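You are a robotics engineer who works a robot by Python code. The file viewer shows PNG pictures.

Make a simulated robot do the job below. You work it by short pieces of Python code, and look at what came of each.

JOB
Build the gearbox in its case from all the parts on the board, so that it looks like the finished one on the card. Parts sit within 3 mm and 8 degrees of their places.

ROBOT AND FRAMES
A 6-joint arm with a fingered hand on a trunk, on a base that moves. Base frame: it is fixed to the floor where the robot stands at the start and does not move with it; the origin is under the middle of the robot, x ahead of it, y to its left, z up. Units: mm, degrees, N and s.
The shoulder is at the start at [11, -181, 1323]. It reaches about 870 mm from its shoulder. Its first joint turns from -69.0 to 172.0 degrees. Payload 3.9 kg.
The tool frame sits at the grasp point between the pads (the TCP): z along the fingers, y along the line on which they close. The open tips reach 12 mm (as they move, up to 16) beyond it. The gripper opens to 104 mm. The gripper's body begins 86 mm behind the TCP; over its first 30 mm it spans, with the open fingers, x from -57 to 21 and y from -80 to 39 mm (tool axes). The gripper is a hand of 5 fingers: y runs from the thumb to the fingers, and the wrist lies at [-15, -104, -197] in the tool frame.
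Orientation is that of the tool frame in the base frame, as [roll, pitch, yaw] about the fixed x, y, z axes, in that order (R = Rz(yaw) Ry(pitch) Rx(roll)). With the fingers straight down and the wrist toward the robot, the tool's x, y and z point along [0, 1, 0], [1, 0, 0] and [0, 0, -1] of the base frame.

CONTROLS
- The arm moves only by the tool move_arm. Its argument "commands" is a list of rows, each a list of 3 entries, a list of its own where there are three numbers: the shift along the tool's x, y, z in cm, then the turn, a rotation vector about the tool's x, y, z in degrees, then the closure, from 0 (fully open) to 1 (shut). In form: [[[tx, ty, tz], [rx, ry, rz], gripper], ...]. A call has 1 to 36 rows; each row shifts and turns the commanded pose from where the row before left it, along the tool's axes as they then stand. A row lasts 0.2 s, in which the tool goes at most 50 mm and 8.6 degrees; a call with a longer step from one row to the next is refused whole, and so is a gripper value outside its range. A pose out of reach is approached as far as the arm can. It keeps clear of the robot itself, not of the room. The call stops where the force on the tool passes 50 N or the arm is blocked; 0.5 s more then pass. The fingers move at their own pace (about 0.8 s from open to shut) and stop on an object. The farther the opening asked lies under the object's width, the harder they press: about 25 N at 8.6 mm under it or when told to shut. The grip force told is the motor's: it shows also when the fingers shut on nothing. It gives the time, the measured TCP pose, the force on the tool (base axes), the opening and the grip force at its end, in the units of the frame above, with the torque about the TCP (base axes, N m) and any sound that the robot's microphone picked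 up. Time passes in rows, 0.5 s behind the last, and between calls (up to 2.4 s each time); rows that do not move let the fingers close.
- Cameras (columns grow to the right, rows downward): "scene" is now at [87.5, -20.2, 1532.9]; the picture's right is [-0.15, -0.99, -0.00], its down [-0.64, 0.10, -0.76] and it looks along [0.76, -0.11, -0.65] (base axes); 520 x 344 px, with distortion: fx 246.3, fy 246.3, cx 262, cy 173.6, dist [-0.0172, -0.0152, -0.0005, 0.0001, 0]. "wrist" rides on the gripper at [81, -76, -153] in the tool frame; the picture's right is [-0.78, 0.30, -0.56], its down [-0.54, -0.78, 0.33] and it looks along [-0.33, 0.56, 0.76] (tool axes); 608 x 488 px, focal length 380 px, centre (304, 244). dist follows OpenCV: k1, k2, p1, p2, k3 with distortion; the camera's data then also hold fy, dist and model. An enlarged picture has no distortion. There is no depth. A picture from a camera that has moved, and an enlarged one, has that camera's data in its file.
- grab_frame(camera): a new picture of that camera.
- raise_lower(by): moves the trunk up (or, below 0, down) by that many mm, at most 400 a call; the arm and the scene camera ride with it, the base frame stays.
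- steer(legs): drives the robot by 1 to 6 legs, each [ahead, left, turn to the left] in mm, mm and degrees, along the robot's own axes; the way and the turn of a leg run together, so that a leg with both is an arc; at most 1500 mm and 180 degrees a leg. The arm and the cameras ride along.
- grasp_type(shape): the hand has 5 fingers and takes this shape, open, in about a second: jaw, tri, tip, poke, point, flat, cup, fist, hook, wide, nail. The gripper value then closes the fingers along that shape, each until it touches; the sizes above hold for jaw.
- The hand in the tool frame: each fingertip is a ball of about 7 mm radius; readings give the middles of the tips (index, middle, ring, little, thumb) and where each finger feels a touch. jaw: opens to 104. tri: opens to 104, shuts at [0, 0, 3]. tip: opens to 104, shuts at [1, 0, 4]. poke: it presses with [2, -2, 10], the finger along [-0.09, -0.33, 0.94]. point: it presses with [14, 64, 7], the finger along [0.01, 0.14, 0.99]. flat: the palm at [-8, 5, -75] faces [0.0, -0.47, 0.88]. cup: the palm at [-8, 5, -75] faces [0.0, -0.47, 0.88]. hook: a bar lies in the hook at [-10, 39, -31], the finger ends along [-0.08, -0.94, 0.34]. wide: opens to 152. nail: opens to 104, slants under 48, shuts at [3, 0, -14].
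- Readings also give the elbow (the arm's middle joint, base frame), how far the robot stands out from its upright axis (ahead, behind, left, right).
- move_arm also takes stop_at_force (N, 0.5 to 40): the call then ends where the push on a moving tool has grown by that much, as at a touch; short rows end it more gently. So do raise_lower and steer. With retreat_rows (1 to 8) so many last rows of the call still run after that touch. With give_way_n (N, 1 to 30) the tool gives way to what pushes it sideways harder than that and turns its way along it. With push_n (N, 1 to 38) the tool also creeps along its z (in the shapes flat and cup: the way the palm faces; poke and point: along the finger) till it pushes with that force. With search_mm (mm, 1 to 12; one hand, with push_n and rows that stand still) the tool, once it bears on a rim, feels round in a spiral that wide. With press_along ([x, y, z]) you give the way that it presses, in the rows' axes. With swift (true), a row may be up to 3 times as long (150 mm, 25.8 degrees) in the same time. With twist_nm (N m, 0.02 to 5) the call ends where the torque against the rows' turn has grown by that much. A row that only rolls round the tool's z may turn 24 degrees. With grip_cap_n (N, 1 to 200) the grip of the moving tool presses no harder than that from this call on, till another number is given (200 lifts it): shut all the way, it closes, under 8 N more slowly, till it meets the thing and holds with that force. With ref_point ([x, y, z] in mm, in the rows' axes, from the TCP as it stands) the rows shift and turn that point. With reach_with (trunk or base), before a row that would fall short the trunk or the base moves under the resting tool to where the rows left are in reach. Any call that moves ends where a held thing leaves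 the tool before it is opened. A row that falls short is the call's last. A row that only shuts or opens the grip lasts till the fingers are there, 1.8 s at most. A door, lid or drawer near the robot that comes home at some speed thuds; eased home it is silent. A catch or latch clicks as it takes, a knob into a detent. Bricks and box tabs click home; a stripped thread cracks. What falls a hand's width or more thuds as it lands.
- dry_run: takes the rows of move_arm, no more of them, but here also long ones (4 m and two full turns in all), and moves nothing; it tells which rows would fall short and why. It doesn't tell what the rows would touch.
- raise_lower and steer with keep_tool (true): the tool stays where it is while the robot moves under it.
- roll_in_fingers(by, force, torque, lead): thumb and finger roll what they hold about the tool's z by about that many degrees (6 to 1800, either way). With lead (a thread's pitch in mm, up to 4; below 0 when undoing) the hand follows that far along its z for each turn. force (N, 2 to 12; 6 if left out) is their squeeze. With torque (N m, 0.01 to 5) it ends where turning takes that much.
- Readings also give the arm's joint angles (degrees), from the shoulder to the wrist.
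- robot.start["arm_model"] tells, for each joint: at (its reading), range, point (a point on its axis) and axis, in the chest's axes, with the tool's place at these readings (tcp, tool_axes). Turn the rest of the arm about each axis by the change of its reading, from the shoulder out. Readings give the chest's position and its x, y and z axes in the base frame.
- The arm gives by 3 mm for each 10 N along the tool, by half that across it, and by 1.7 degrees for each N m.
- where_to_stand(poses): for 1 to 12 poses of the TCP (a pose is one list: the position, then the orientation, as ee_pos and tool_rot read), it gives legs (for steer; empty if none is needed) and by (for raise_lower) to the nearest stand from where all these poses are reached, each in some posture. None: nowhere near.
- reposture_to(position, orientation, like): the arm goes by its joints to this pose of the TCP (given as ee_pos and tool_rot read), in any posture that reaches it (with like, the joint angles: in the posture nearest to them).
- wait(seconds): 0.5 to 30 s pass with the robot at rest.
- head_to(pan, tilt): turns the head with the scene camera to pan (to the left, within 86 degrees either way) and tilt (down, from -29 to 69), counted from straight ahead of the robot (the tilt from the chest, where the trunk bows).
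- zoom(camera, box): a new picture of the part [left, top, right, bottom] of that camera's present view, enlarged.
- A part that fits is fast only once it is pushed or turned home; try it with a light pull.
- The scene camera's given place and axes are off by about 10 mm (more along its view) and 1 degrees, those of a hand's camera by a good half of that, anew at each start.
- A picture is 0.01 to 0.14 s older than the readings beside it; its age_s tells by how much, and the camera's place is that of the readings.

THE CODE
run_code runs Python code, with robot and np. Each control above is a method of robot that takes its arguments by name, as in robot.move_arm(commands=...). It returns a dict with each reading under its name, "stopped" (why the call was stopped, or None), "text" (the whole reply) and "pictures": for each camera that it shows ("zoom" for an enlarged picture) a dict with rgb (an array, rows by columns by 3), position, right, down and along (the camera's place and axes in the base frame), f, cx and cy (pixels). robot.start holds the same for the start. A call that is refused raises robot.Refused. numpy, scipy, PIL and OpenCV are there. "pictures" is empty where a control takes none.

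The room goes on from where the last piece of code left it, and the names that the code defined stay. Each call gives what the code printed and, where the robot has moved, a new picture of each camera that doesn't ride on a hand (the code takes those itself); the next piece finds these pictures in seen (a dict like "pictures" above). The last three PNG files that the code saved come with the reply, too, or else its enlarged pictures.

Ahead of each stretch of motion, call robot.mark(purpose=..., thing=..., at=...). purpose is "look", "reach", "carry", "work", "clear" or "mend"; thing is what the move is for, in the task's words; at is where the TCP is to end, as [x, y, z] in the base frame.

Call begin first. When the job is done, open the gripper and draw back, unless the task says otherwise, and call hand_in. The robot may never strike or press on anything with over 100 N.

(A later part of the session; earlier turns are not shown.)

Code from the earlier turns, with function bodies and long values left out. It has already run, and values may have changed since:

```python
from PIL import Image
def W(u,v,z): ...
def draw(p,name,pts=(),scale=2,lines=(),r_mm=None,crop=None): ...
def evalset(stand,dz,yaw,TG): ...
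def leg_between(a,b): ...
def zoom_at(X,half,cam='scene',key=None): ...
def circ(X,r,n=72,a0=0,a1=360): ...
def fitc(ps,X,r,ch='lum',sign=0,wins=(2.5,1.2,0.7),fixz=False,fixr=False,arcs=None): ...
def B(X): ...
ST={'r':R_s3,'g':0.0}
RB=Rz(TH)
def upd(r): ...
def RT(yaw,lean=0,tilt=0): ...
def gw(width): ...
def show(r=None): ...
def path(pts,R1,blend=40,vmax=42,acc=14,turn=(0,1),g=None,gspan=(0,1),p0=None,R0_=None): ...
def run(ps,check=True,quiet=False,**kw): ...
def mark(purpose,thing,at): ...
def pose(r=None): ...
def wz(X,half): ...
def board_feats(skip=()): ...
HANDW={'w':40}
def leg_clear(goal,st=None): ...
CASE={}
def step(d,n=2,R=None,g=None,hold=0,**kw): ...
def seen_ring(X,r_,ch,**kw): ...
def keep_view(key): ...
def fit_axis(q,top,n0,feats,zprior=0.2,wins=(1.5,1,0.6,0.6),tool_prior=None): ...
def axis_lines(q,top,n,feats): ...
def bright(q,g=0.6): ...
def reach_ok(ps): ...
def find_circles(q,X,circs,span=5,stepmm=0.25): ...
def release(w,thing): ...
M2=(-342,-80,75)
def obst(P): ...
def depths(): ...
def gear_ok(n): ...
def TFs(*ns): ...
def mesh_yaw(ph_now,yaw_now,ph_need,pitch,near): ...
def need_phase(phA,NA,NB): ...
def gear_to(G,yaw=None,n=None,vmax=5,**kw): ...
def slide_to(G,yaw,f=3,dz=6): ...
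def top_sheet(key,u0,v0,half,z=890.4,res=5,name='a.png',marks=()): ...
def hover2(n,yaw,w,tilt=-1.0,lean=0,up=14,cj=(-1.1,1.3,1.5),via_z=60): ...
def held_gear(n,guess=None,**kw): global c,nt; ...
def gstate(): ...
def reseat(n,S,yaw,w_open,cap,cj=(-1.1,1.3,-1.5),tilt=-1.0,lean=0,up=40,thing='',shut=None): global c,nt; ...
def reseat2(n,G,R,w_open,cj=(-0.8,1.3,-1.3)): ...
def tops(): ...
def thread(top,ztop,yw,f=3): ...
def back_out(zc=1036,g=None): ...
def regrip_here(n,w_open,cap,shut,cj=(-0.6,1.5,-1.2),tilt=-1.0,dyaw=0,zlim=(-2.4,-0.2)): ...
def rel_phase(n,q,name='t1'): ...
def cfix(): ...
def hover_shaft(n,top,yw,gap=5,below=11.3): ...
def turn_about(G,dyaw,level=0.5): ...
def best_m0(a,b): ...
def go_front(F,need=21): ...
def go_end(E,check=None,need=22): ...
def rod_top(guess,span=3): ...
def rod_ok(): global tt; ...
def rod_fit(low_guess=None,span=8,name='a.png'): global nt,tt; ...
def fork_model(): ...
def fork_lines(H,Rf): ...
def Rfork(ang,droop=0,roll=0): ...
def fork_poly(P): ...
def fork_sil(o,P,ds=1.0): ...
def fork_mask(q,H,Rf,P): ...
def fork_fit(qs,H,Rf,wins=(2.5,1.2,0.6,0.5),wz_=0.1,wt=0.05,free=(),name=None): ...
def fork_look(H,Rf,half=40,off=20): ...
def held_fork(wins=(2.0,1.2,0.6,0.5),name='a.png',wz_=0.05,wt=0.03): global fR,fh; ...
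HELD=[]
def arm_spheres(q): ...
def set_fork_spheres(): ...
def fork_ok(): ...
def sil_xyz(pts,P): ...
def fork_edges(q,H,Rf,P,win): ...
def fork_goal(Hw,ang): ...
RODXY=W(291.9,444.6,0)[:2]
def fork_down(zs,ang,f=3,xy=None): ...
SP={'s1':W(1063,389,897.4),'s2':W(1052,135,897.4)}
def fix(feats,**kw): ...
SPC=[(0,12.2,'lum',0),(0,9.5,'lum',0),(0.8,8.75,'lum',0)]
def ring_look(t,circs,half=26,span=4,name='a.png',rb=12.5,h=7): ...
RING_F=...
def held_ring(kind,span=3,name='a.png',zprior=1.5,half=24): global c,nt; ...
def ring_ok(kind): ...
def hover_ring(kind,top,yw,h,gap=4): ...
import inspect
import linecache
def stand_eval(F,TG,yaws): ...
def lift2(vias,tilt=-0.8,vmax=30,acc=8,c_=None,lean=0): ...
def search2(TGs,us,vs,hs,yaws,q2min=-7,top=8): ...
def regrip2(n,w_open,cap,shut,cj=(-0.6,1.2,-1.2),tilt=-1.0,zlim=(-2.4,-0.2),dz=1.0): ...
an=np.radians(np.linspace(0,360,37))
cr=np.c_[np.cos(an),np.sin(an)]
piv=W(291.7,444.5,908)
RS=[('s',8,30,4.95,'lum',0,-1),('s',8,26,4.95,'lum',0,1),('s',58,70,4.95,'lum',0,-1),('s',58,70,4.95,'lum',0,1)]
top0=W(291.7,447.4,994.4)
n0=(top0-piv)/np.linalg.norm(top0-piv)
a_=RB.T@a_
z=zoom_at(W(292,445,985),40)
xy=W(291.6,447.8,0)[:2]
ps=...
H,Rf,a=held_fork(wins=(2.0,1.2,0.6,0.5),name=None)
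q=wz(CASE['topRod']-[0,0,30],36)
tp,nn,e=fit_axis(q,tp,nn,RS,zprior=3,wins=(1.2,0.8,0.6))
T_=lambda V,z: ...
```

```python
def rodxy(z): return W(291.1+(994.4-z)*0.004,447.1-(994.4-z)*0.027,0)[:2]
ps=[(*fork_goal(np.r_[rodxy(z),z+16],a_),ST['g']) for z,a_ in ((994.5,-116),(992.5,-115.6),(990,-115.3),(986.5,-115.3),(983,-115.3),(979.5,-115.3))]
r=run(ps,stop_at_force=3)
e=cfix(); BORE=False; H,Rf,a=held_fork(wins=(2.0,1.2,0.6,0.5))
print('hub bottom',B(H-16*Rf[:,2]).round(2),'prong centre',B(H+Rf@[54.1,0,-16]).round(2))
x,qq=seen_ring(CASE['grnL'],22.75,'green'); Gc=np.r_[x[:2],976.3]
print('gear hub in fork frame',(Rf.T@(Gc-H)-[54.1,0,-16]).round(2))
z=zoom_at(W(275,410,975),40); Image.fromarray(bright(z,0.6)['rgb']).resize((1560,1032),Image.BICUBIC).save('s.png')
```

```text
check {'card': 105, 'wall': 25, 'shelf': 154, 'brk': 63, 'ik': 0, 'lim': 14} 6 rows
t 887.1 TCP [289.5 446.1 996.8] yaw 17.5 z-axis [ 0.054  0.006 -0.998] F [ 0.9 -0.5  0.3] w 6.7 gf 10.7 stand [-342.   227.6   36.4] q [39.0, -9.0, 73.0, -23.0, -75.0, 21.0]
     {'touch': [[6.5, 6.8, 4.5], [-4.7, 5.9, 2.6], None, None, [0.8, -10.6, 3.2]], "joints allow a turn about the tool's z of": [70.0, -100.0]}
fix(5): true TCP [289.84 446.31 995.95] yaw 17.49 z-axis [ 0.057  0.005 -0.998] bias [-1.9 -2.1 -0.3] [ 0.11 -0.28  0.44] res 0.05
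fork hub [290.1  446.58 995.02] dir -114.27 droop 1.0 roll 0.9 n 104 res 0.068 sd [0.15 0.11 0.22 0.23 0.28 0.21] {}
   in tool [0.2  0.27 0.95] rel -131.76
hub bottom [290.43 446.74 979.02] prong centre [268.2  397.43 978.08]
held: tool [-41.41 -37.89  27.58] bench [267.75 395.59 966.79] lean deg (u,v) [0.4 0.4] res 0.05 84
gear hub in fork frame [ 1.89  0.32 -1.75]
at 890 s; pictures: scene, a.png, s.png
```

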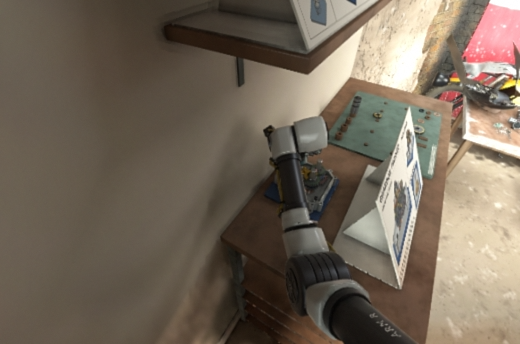

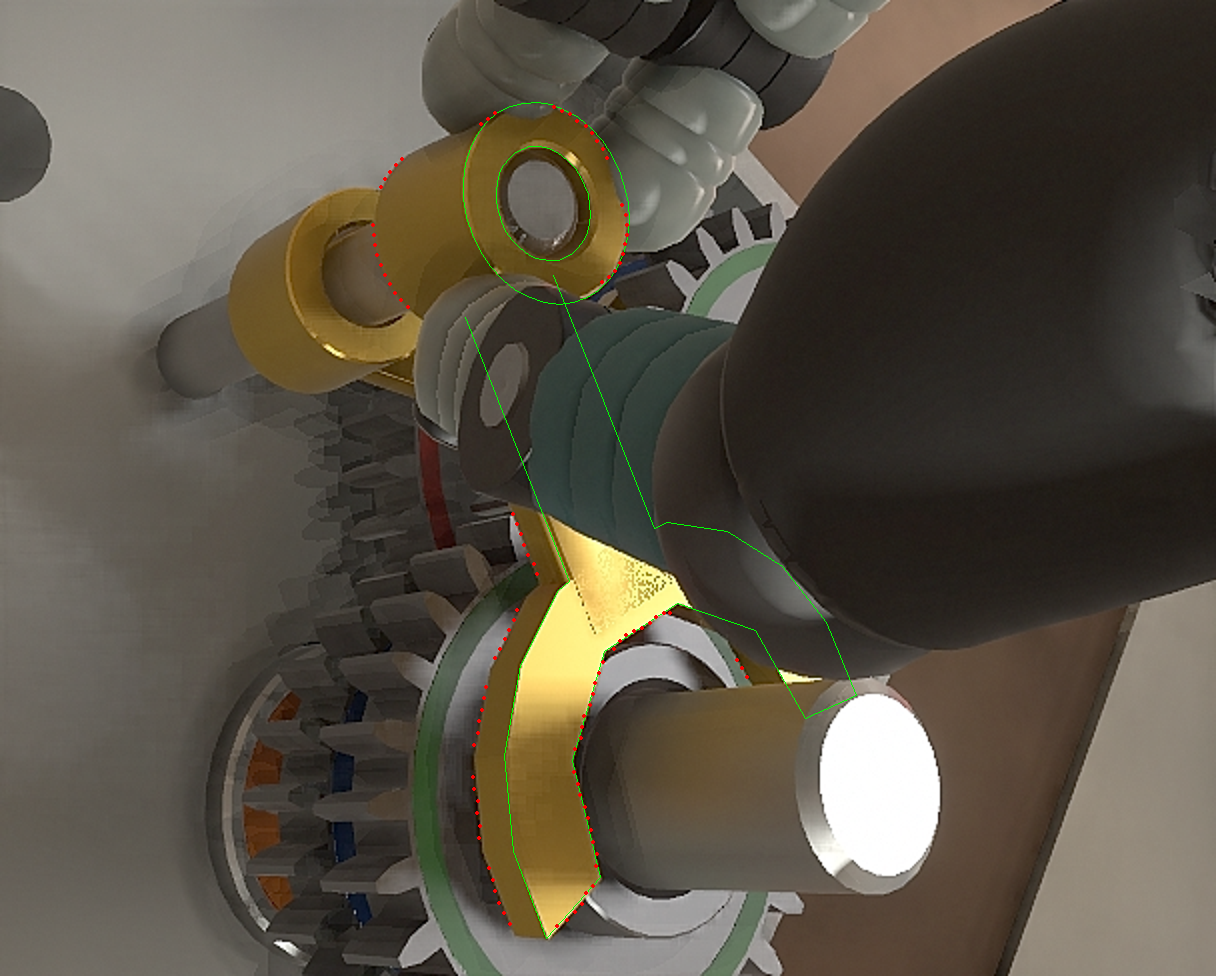

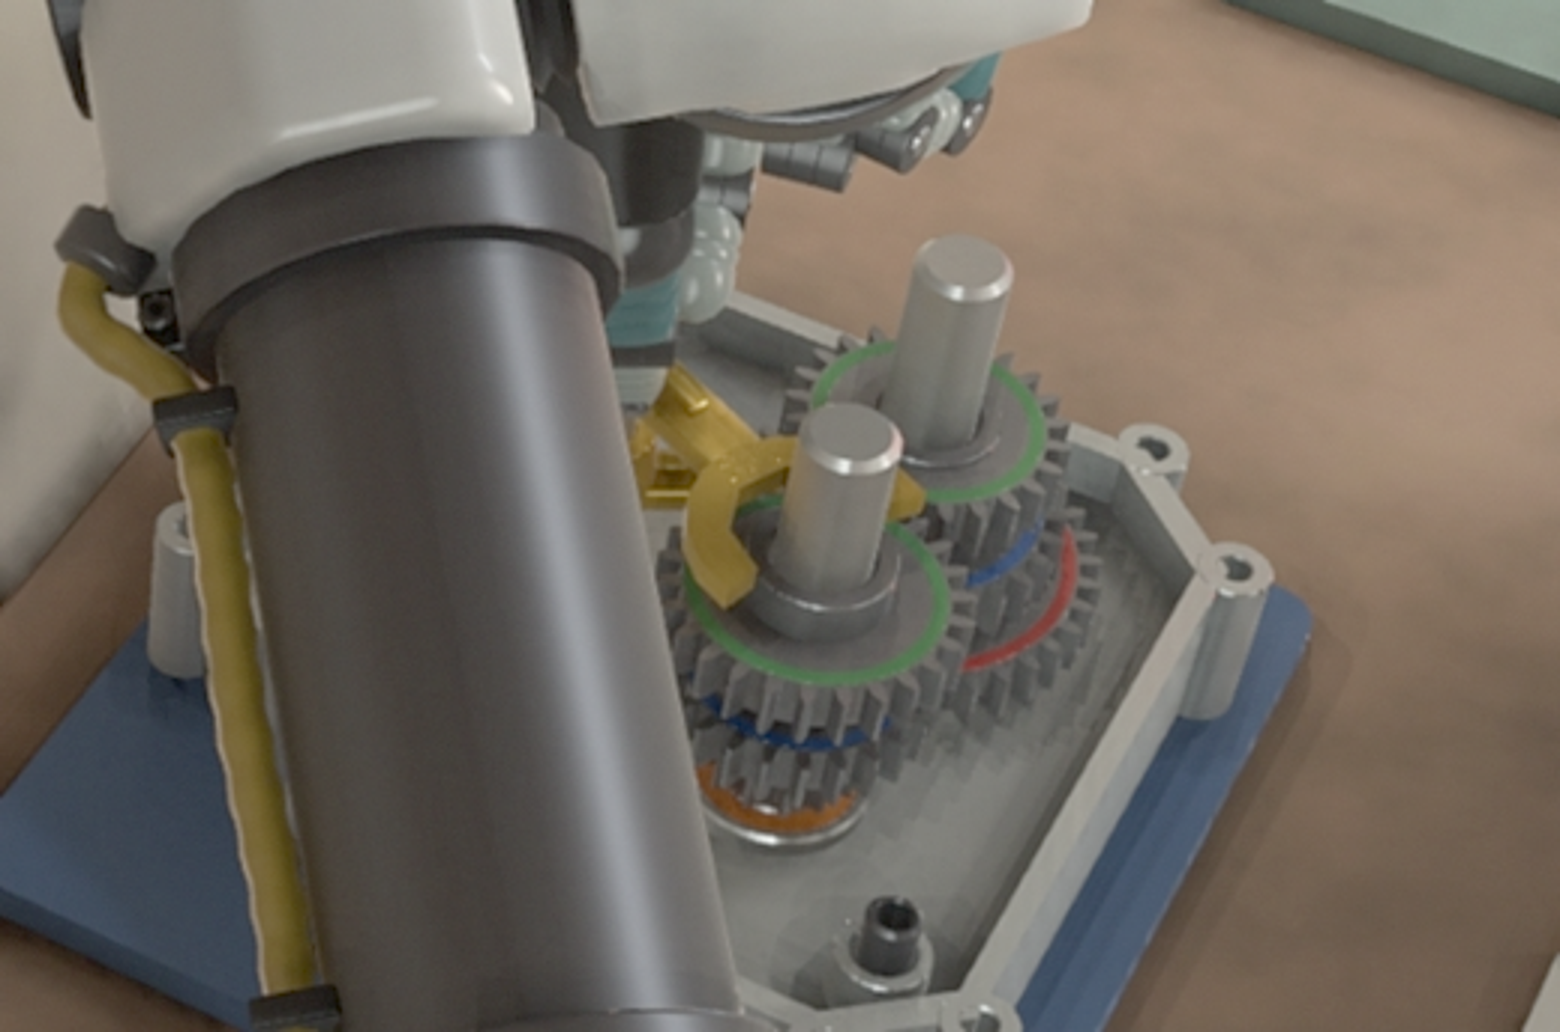

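```python
p_,R_=pose()
ps=[(p_+RB@[0.25*k,-0.45*k,-9.3*k],R_,ST['g']) for k in (0.15,0.3,0.45,0.62,0.8,1.0)]
r=run(ps,stop_at_force=2)
e=cfix(); H,Rf,a=held_fork(wins=(2.0,1.2,0.6,0.5))
print('hub bottom',B(H-16*Rf[:,2]).round(2),'prong centre',B(H+Rf@[54.1,0,-16]).round(2))
z=zoom_at(W(275,410,975),40); Image.fromarray(bright(z,0.6)['rgb']).resize((1560,1032),Image.BICUBIC).save('s.png')
```

```text
check {'card': 104, 'wall': 28, 'shelf': 171, 'brk': 78, 'ik': 0, 'lim': 14} 6 rows
t 892.3 TCP [290.7 446.8 986.4] yaw 17.5 z-axis [ 0.057  0.005 -0.998] F [-0.5  0.6 -0.4] w 6.7 gf 11.4 stand [-342.   227.6   36.4] q [39.0, -9.0, 72.0, -23.0, -74.0, 21.0]
     {'touch': [[6.6, 7.0, 5.3], [-4.5, 4.7, 3.3], None, None, [0.8, -10.4, 2.3]], "joints allow a turn about the tool's z of": [70.0, -90.0]}
fix(5): true TCP [290.27 444.85 987.46] yaw 17.46 z-axis [ 0.056  0.005 -0.998] bias [-2.4 -4.1  0.8] [ 0.09 -0.24  0.41] res 0.04
fork hub [290.64 444.84 986.13] dir -113.84 droop 1.0 roll 2.1 n 93 res 0.079 sd [0.24 0.2  0.3  0.34 0.5  0.3 ] {}
   in tool [-0.1   0.27  1.35] rel -131.29
hub bottom [291.3  444.85 970.14] prong centre [269.44 395.38 969.2 ]
at 894 s; pictures: scene, a.png, s.png
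```

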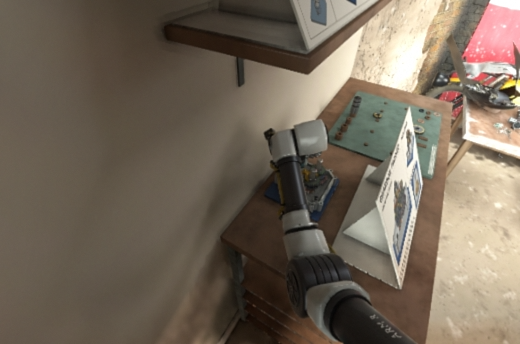

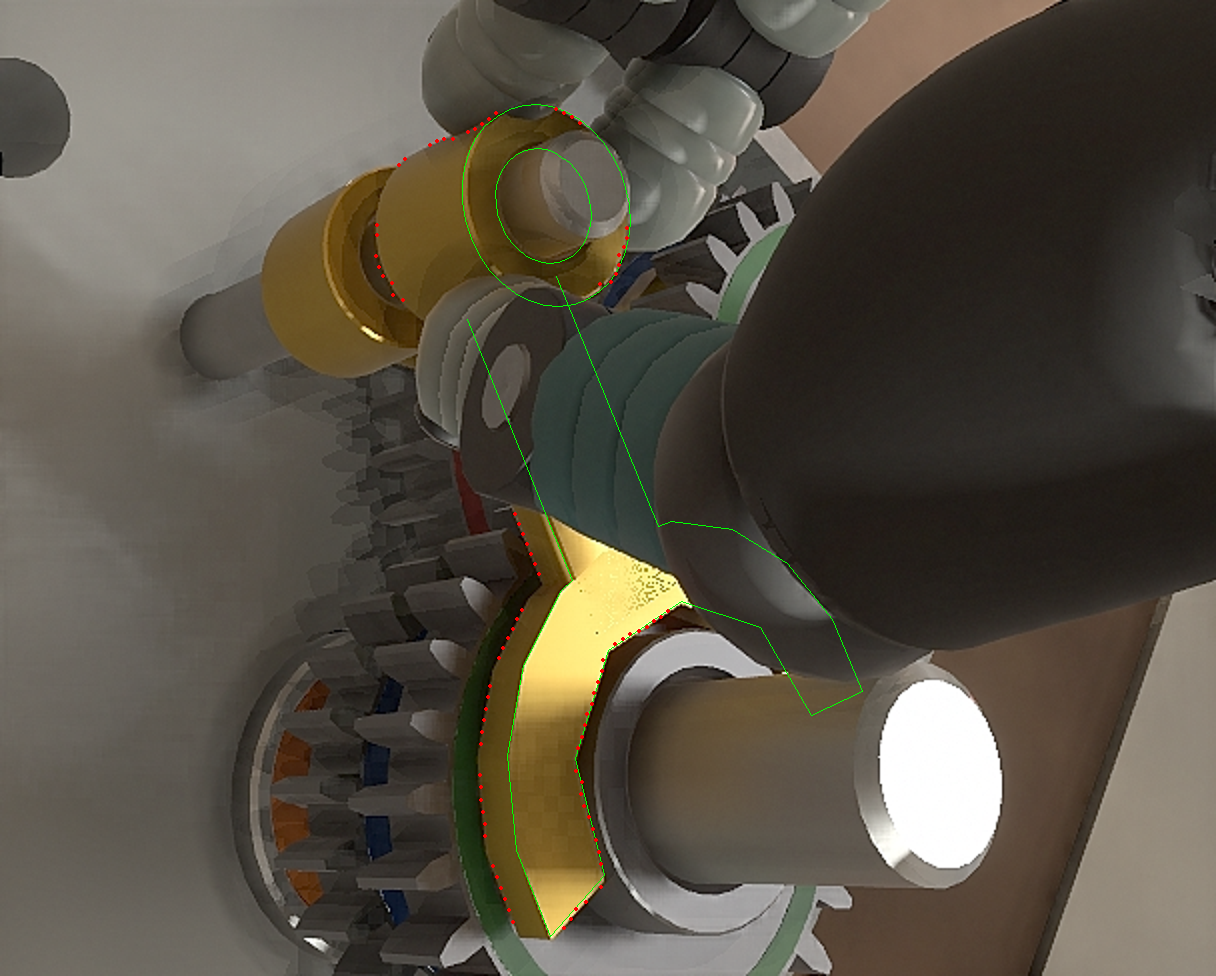

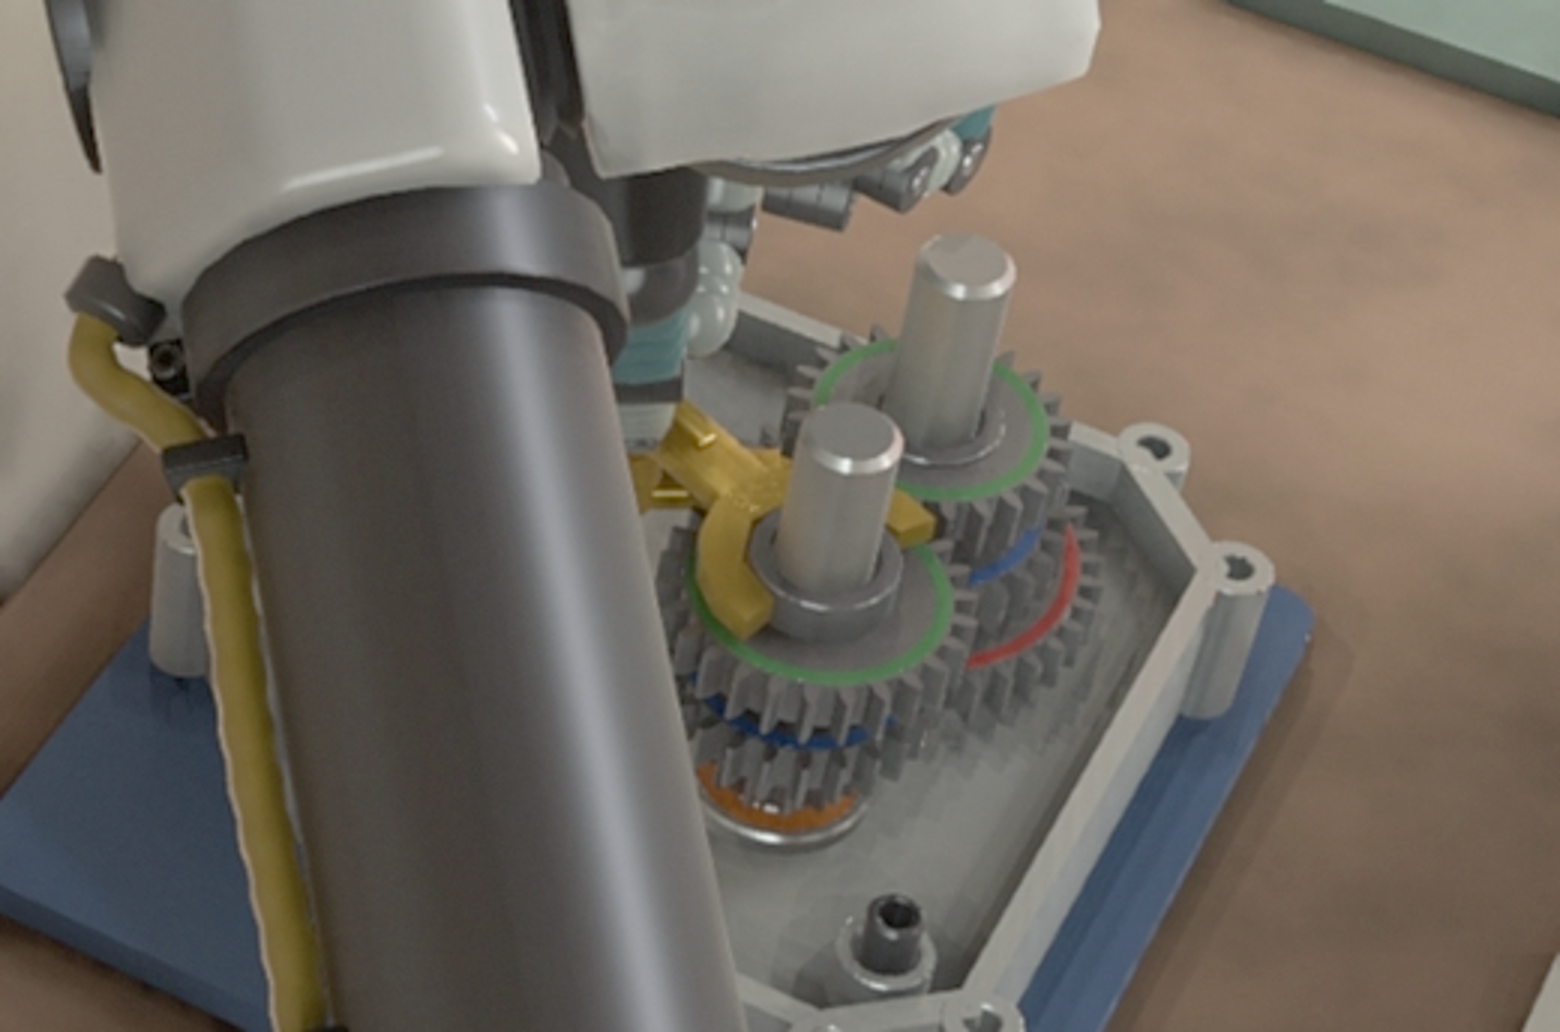

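```python
r=release(27,'upper fork'); HELD[:]=[]; print(r.get('touch'))
r=back_out(1030,g=gw(36)); HANDW['w']=36
e=cfix(); 
H0=W(291.5,446.3,982); Rf0=Rfork(-115.5,-4,0)
q=wz(H0+Rf0@[27,0,-8],45); H,Rf,_,a=fork_fit([q],H0,Rf0,wins=(3,2.5,1.2,0.6,0.5),wz_=0.05,wt=0.03,name='a.png'); CASE['forkU']=(H.copy(),Rf.copy())
print('hub bottom',B(H-16*Rf[:,2]).round(2),'prong centre',B(H+Rf@[54.1,0,-16]).round(2),'at gear edge',B(H+Rf@[27,0,-16]).round(2))
z=zoom_at(W(290,420,970),55); Image.fromarray(bright(z,0.6)['rgb']).resize((1560,1032),Image.BICUBIC).save('s.png')
```

```text
check {'card': 103, 'wall': 29, 'shelf': 178, 'brk': 85, 'ik': 0, 'lim': 15} 1 rows
t 895.2 TCP [290.3 444.7 987.9] yaw 17.5 z-axis [ 0.056  0.005 -0.998] F [0.7 0.2 0.7] w 25.4 gf 0.1 stand [-342.   227.6   36.4] q [39.0, -9.0, 72.0, -23.0, -74.0, 21.0]
     {'mean force': [-0.03, 0.05, -0.25], "joints allow a turn about the tool's z of": [70.0, -90.0]}
None
check {'card': 96, 'wall': 29, 'shelf': 101, 'brk': 54, 'ik': 0, 'lim': 13} 7 rows
t 897.1 TCP [ 209.   392.1 1061.9] yaw 26.6 z-axis [ 0.002 -0.002 -1.   ] F [ 1.2 -0.3 -0.6] w 32.8 gf 0.0 stand [-342.   227.6   36.4] q [33.0, -11.0, 102.0, -17.0, -98.0, 5.0]
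     {"joints allow a turn about the tool's z of": [10.0, -80.0]}
fix(7): true TCP [ 208.36  392.71 1059.97] yaw 26.36 z-axis [-0.001 -0.004 -1.   ] bias [-3.  -3.5 -1.1] [-0.05 -0.05  0.15] res 0.05
fork hub [292.86 446.15 980.64] dir -113.43 droop -1.4 roll 2.2 n 81 res 0.053 sd [0.18 0.1  0.27 0.33 0.38 0.22] {}
hub bottom [293.27 445.55 964.65] prong centre [271.76 395.93 965.95] at gear edge [282.53 420.79 965.3 ]
at 897 s; pictures: scene, a.png, s.png
```

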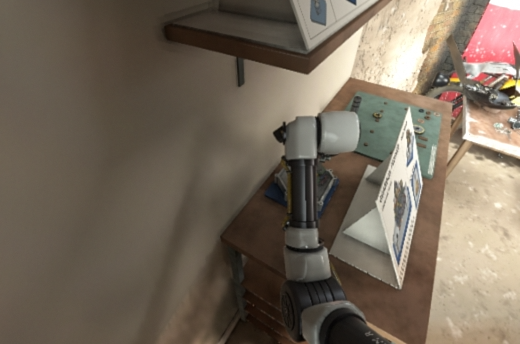

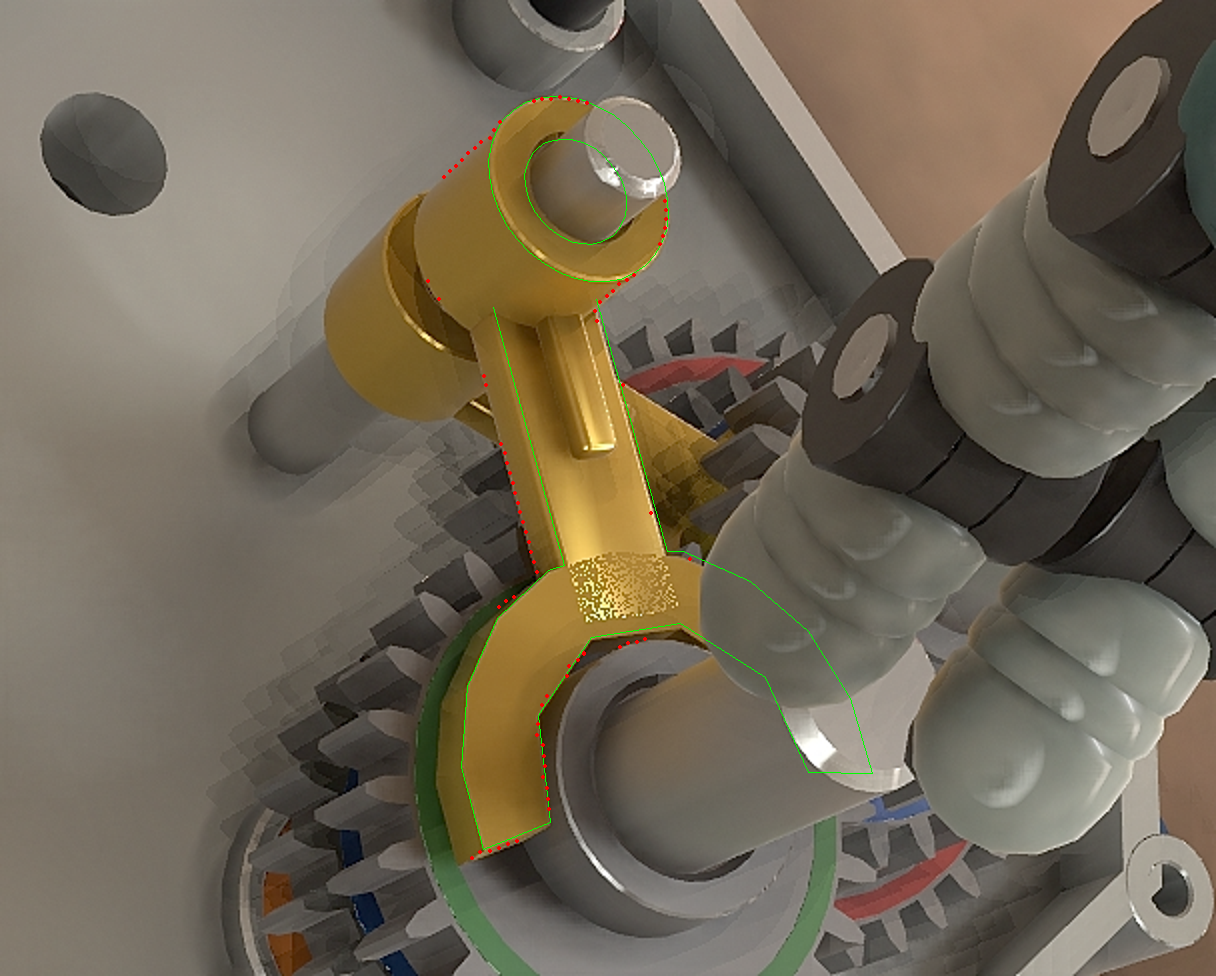

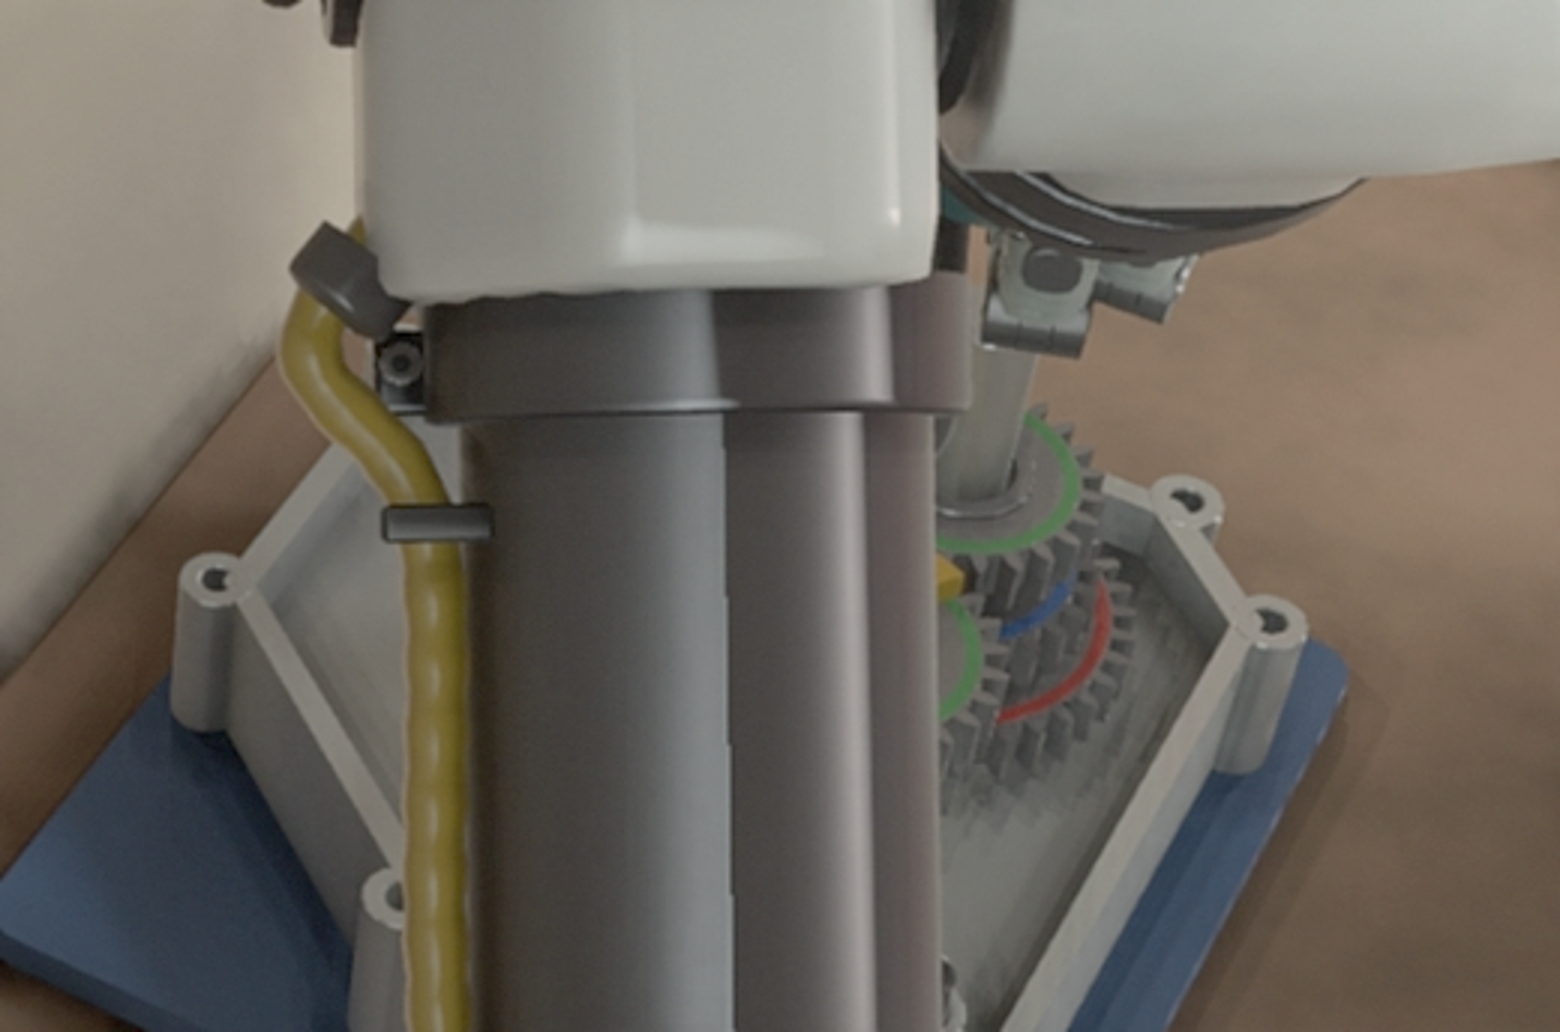

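```python
HANDW['w']=36
for F in [(1000,-420,108),(980,-430,105),(1020,-430,110),(960,-440,102)]:
    m=best_m0(np.array(M2,float),F); print(F,[(y,evalset(F,0,y,[(1052,135,885),(1052,135,960)])[1::2]) for y in (135,147)],leg_between(np.array(m,float),np.array(F,float)),leg_clear(F,np.array(m,float))[0])
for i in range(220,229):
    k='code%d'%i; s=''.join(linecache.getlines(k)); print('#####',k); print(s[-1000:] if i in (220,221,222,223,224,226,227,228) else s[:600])
```

```text
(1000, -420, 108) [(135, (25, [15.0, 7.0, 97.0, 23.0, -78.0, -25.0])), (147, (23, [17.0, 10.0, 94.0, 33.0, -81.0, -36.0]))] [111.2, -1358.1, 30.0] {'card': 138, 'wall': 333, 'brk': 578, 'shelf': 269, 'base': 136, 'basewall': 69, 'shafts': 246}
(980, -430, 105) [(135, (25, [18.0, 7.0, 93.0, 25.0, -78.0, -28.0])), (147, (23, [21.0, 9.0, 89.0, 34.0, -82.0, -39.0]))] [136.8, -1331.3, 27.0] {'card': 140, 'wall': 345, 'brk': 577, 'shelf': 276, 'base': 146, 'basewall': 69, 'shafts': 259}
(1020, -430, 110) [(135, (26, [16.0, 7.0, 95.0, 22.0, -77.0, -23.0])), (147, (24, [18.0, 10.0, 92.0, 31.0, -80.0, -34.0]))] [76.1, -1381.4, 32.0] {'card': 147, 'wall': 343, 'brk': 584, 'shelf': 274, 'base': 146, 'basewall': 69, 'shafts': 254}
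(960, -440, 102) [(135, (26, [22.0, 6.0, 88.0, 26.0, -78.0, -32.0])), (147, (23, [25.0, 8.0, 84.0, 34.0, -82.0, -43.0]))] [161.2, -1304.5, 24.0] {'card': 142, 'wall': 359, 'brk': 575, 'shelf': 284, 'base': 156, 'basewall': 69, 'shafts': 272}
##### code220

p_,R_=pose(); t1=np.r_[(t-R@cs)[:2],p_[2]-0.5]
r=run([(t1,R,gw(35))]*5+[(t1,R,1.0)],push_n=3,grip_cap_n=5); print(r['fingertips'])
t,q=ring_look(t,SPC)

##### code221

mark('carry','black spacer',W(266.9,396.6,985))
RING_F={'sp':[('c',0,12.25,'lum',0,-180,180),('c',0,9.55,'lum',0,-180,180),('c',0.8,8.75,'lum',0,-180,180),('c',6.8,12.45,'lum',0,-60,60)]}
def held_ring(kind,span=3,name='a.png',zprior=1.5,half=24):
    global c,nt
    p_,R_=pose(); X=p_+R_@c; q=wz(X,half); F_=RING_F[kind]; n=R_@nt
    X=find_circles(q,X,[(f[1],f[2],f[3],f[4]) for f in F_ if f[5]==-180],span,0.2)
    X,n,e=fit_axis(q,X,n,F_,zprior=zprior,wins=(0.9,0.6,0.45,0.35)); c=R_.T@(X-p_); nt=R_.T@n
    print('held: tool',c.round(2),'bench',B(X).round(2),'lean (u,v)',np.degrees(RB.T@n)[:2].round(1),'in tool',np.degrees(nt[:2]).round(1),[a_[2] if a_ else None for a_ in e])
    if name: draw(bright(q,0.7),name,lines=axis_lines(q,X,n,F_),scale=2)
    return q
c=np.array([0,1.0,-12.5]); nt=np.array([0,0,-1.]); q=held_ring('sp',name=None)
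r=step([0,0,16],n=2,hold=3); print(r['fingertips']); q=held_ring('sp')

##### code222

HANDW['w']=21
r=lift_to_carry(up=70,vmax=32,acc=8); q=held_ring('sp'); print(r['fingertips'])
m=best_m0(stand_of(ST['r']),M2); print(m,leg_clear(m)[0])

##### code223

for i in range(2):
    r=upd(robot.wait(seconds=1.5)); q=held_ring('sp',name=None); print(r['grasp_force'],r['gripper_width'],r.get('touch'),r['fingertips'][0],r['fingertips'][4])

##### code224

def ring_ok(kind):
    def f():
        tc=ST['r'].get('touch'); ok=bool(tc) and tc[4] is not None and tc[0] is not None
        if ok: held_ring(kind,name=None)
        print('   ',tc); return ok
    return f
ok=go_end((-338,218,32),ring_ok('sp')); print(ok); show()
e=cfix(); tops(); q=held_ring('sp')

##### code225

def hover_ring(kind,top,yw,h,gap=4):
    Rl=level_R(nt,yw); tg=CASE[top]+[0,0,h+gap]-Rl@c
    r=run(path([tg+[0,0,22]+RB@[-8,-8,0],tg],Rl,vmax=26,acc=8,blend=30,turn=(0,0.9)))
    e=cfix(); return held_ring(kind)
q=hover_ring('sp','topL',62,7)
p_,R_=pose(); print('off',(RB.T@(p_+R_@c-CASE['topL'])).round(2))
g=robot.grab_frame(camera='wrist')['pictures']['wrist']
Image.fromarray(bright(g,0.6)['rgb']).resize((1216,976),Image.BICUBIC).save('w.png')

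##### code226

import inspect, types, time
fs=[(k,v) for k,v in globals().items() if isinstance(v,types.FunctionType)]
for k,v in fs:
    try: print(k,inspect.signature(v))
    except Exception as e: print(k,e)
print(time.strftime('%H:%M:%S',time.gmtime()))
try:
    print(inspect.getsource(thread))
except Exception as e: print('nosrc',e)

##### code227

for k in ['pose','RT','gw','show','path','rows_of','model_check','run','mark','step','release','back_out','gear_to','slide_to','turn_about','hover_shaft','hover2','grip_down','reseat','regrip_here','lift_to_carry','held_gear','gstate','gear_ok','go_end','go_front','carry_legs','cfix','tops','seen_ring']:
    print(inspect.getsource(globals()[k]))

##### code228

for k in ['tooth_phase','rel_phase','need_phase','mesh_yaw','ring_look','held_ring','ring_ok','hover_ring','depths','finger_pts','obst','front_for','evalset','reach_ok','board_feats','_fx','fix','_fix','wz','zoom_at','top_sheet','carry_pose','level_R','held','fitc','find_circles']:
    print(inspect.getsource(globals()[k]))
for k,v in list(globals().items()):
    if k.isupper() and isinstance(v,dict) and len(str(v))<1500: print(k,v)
at 897 s; pictures: none, as the robot has not moved
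```

```python
mark('reach','second black spacer',SP['s2'])
ok=go_front((965,-440,102.5)); print(ok); show()
r=upd(robot.grasp_type(shape='nail')); ST['g']=0; HANDW['w']=104
e=fix(board_feats()); keep_view('h22')
q=wz(SP['s2'],50); t=find_circles(q,SP['s2'],SPC,8,0.25); print(B(t))
draw(bright(q,0.6),'a.png',lines=[circ(t,12.2),circ(t,9.4),circ(t-[0,0,7],12.2)],scale=1.5)
top_sheet('h22',980,150,110,z=892.4,res=4,name='b.png',marks=[(953.8,126.4,14),(1058.9,65.8,14)])
```

```text
drove [-259.0, -176.7, 38.59] -> [-262.2, -171.9, 36.5] stand [-353.3  -80.4   72.9] clear {'card': 105, 'wall': 85, 'brk': 72, 'shelf': 96, 'base': 58, 'basewall': 36, 'shafts': 343} t 900.1  {} gf 0.1
drove [-498.5, -148.3, 5.09] -> [-516.0, -146.4, 5.5] stand [-339.3 -616.4   78.4] clear {'card': 65, 'wall': 112, 'brk': 172, 'shelf': 112, 'base': 78, 'basewall': 50, 'shafts': 553} t 904.0  {} gf 0.1
drove [167.3, -1315.3, 24.09] -> [163.3, -1318.1, 24.0] stand [ 968.  -444.9  102.4] clear {'card': 146, 'wall': 358, 'brk': 586, 'shelf': 284, 'base': 156, 'basewall': 65, 'shafts': 272} t 911.6  {} gf 0.1
True
t 911.6 TCP [1037.4  123.9 1062.9] yaw 92.1 z-axis [ 0.004 -0.002 -1.   ] F [0. 0. 0.] w 32.8 gf 0.1 stand [ 968.  -444.9  102.4] q [33.0, -11.0, 102.0, -18.0, -98.0, 5.0]
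fix(3): true TCP [1037.52  123.19 1061.13] yaw 91.93 z-axis [ 0.004 -0.005 -1.   ] bias [-0.4 -4.1  1. ] [-0.09 -0.1  -0.18] res 0.05
[1052.75  135.5   897.4 ]
at 915 s; pictures: scene, a.png, b.png
```

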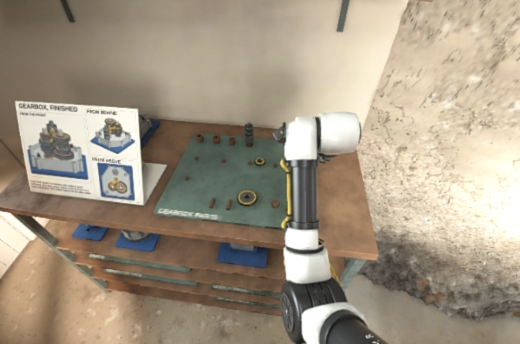

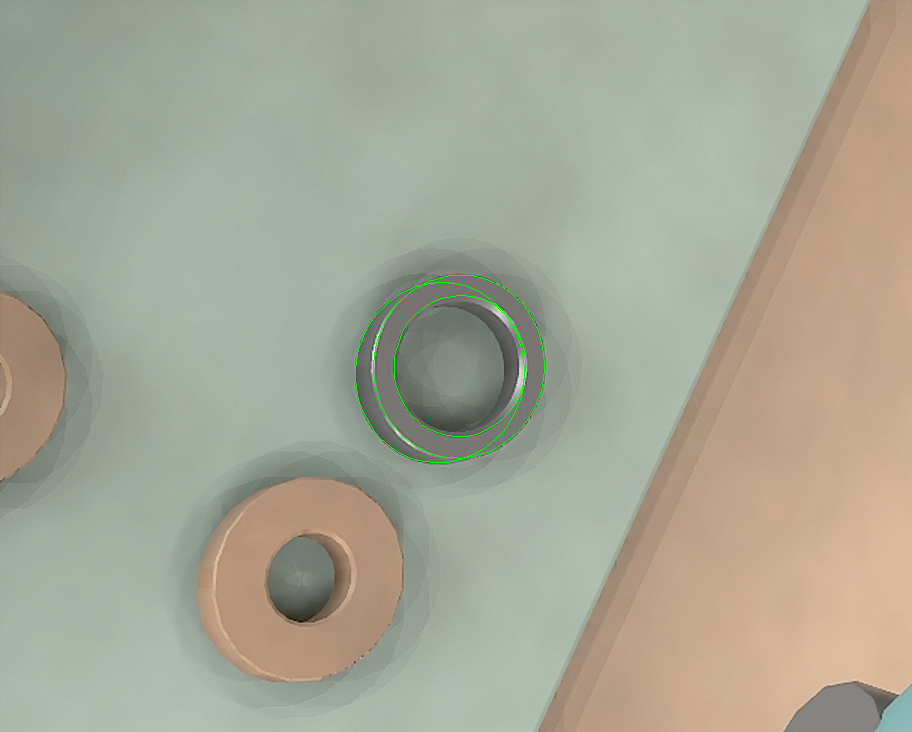

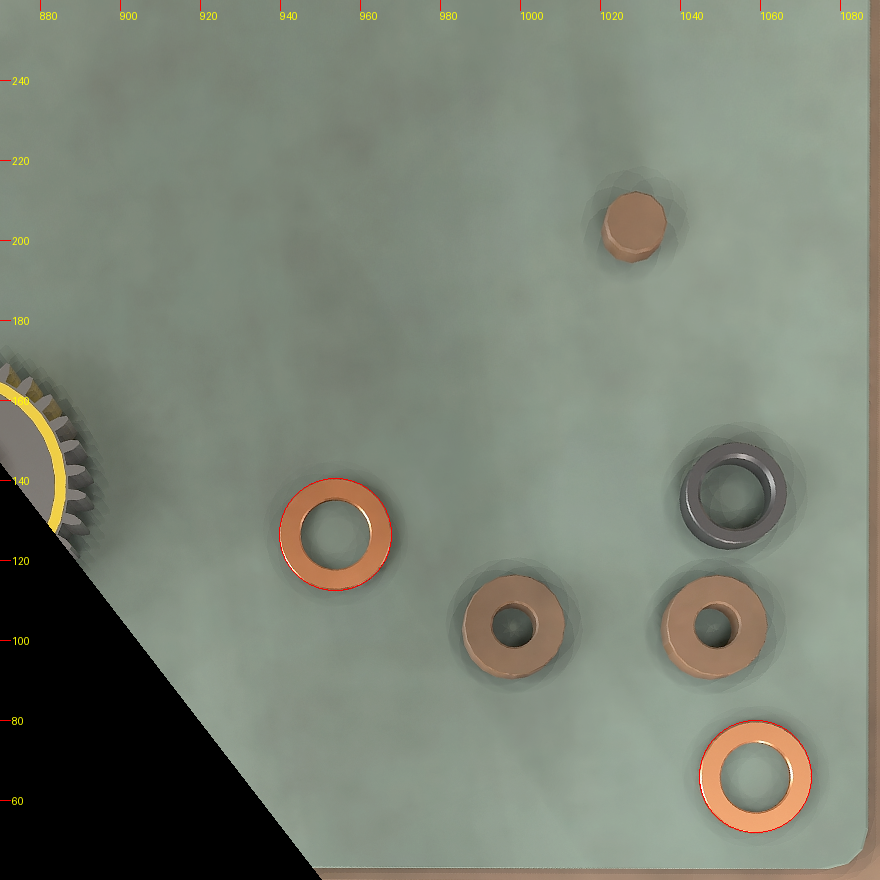

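```python
SP['s2']=t; R=RT(143); HANDW['w']=35; cs=np.array([1.0,1.3,0]); tg=np.r_[t[:2],892.5]-R@cs
ps=path([tg+[0,0,50],tg],R,g=gw(35),gspan=(0,0.6),vmax=32,acc=8,turn=(0,0.8))
print(reach_ok(ps+[(tg-[0,0,10],R,gw(35))]))
r=run(ps); print(r['fingertips'])
t,q=ring_look(t,SPC,span=5)
```

```text
True
check {'card': 442, 'wall': 349, 'shelf': 297, 'brk': 913, 'ik': 0, 'lim': 13} 11 rows
t 919.6 TCP [1051.8  137.1  896. ] yaw 142.7 z-axis [-0.001 -0.006 -1.   ] F [-0.4  0.4  0.7] w 34.3 gf 0.0 stand [ 967.9 -445.   102.4] q [26.0, 7.0, 84.0, 31.0, -81.0, -39.0]
     {"joints allow a turn about the tool's z of": [70.0, -60.0]}
[[1.3, 24.7, -12.8], [-8.8, -3.8, -47.0], [-24.7, -7.0, -55.4], [-36.3, -8.0, -61.5], [0.7, -24.1, -15.2]]
bench [1049.7   138.45  897.4 ] in tool [ 0.22  2.48 -1.37]
at 920 s; pictures: scene, a.png
```

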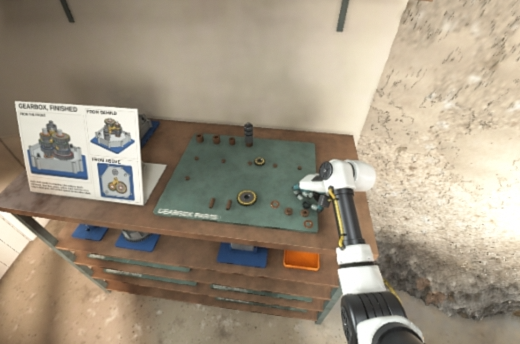

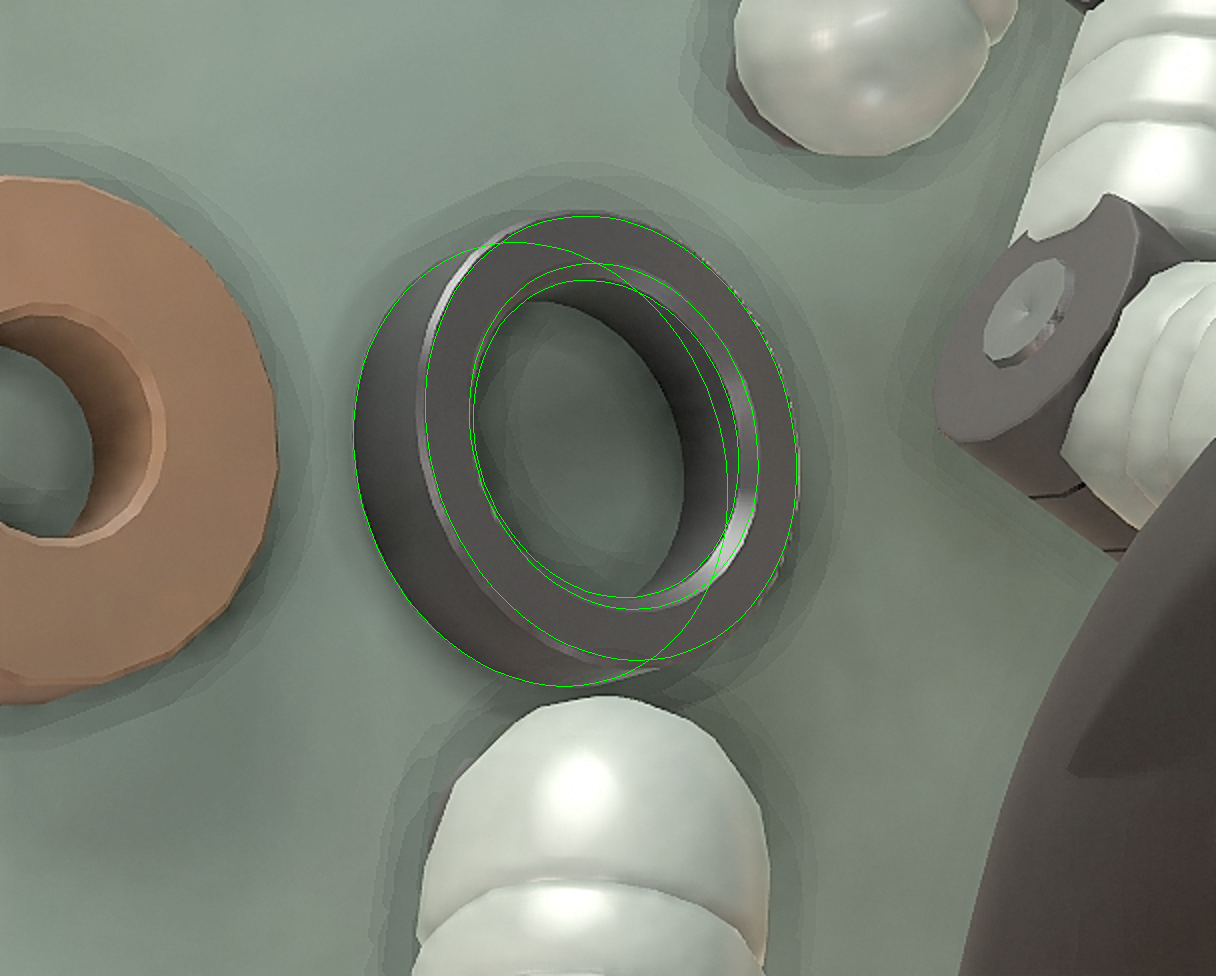

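```python
f=fitc([q],t,12.25,'lum',0,wins=(0.5,0.4),fixr=True); p_,R_=pose(); print(B(f[0]),f[1:],(R_.T@(f[0]-p_)).round(2))
X,n,e=fit_axis(q,t,np.array([0,0,1.]),RING_F['sp'],zprior=0.1,wins=(0.6,0.45,0.35)); print(B(X),(R_.T@(X-p_)).round(2))
if abs(X[2]-897.4)<3: t=X
t1=np.r_[(t-R@cs)[:2],t[2]-8.5]
r=run([((p_+t1)/2,R,gw(35))]+[(t1,R,gw(35))]*5+[(t1,R,1.0)],push_n=3,grip_cap_n=5); print(r['fingertips'])
c=np.array([0,1.0,-12.0]); nt=np.array([0,0,-1.]); q=held_ring('sp',name='b.png',span=4)
t_=r.get('touch'); assert t_ and t_[0] and t_[4] and c[2]<-10
mark('carry','second black spacer',W(316.4,396.5,985))
r=step([0,0,16],n=2,hold=1); print(r['fingertips']); q=held_ring('sp')
```

```text
[1049.64970789  137.94952416  898.00154902] (np.float64(12.249998590922129), 0.03031488549891659, [64]) [ 0.65  2.22 -1.97]
[1049.61234256  138.36784377  897.43083763] [ 0.34  2.5  -1.4 ]
check {'card': 464, 'wall': 346, 'shelf': 360, 'brk': 965, 'ik': 0, 'lim': 31} 7 rows
t 921.6 TCP [1050.7  139.4  883.5] yaw 143.3 z-axis [-0.004  0.005 -1.   ] F [-0.5  0.2  2.3] w 23.0 gf 2.8 stand [ 967.9 -445.   102.4] q [26.0, 7.0, 82.0, 31.0, -79.0, -41.0]
     {'mean force': [0.11, -0.02, 3.05], 'touch': [[5.1, 11.7, -9.4], None, None, None, [3.2, -15.2, -11.9]], "joints allow a turn about the tool's z of": [70.0, -60.0]}
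[[2.3, 17.2, -14.0], [-8.8, -3.8, -47.0], [-24.7, -7.0, -55.4], [-36.3, -8.0, -61.5], [2.4, -19.7, -14.8]]
held: tool [  2.39   0.12 -12.63] bench [1049.26  137.46  896.16] lean (u,v) [0.2 0.3] in tool [-0.4  0.4] [0.05, 0.03, 0.03, 0.01]
check {'card': 463, 'wall': 345, 'shelf': 355, 'brk': 962, 'ik': 0, 'lim': 31} 3 rows
t 922.6 TCP [1052.2  138.8  899.8] yaw 143.2 z-axis [-0.003  0.004 -1.   ] F [ 0.1 -0.3 -1. ] w 18.0 gf 4.7 stand [ 967.9 -445.   102.4] q [27.0, 8.0, 84.0, 31.0, -82.0, -39.0]
     {'touch': [[2.8, 11.2, -9.4], None, None, None, [1.9, -14.2, -8.4]], "joints allow a turn about the tool's z of": [70.0, -60.0]}
[[3.7, 16.4, -13.5], [-9.4, -2.6, -55.5], [-24.7, -6.6, -62.3], [-36.4, -8.0, -68.6], [1.9, -18.6, -12.9]]
held: tool [  2.8   -0.99 -10.33] bench [1051.32  135.92  910.15] lean (u,v) [ 6.9 -6.3] in tool [ 0.9 -9.1] [0.05, 0.03, 0.03, 0.03]
at 923 s; pictures: scene, b.png, a.png
```

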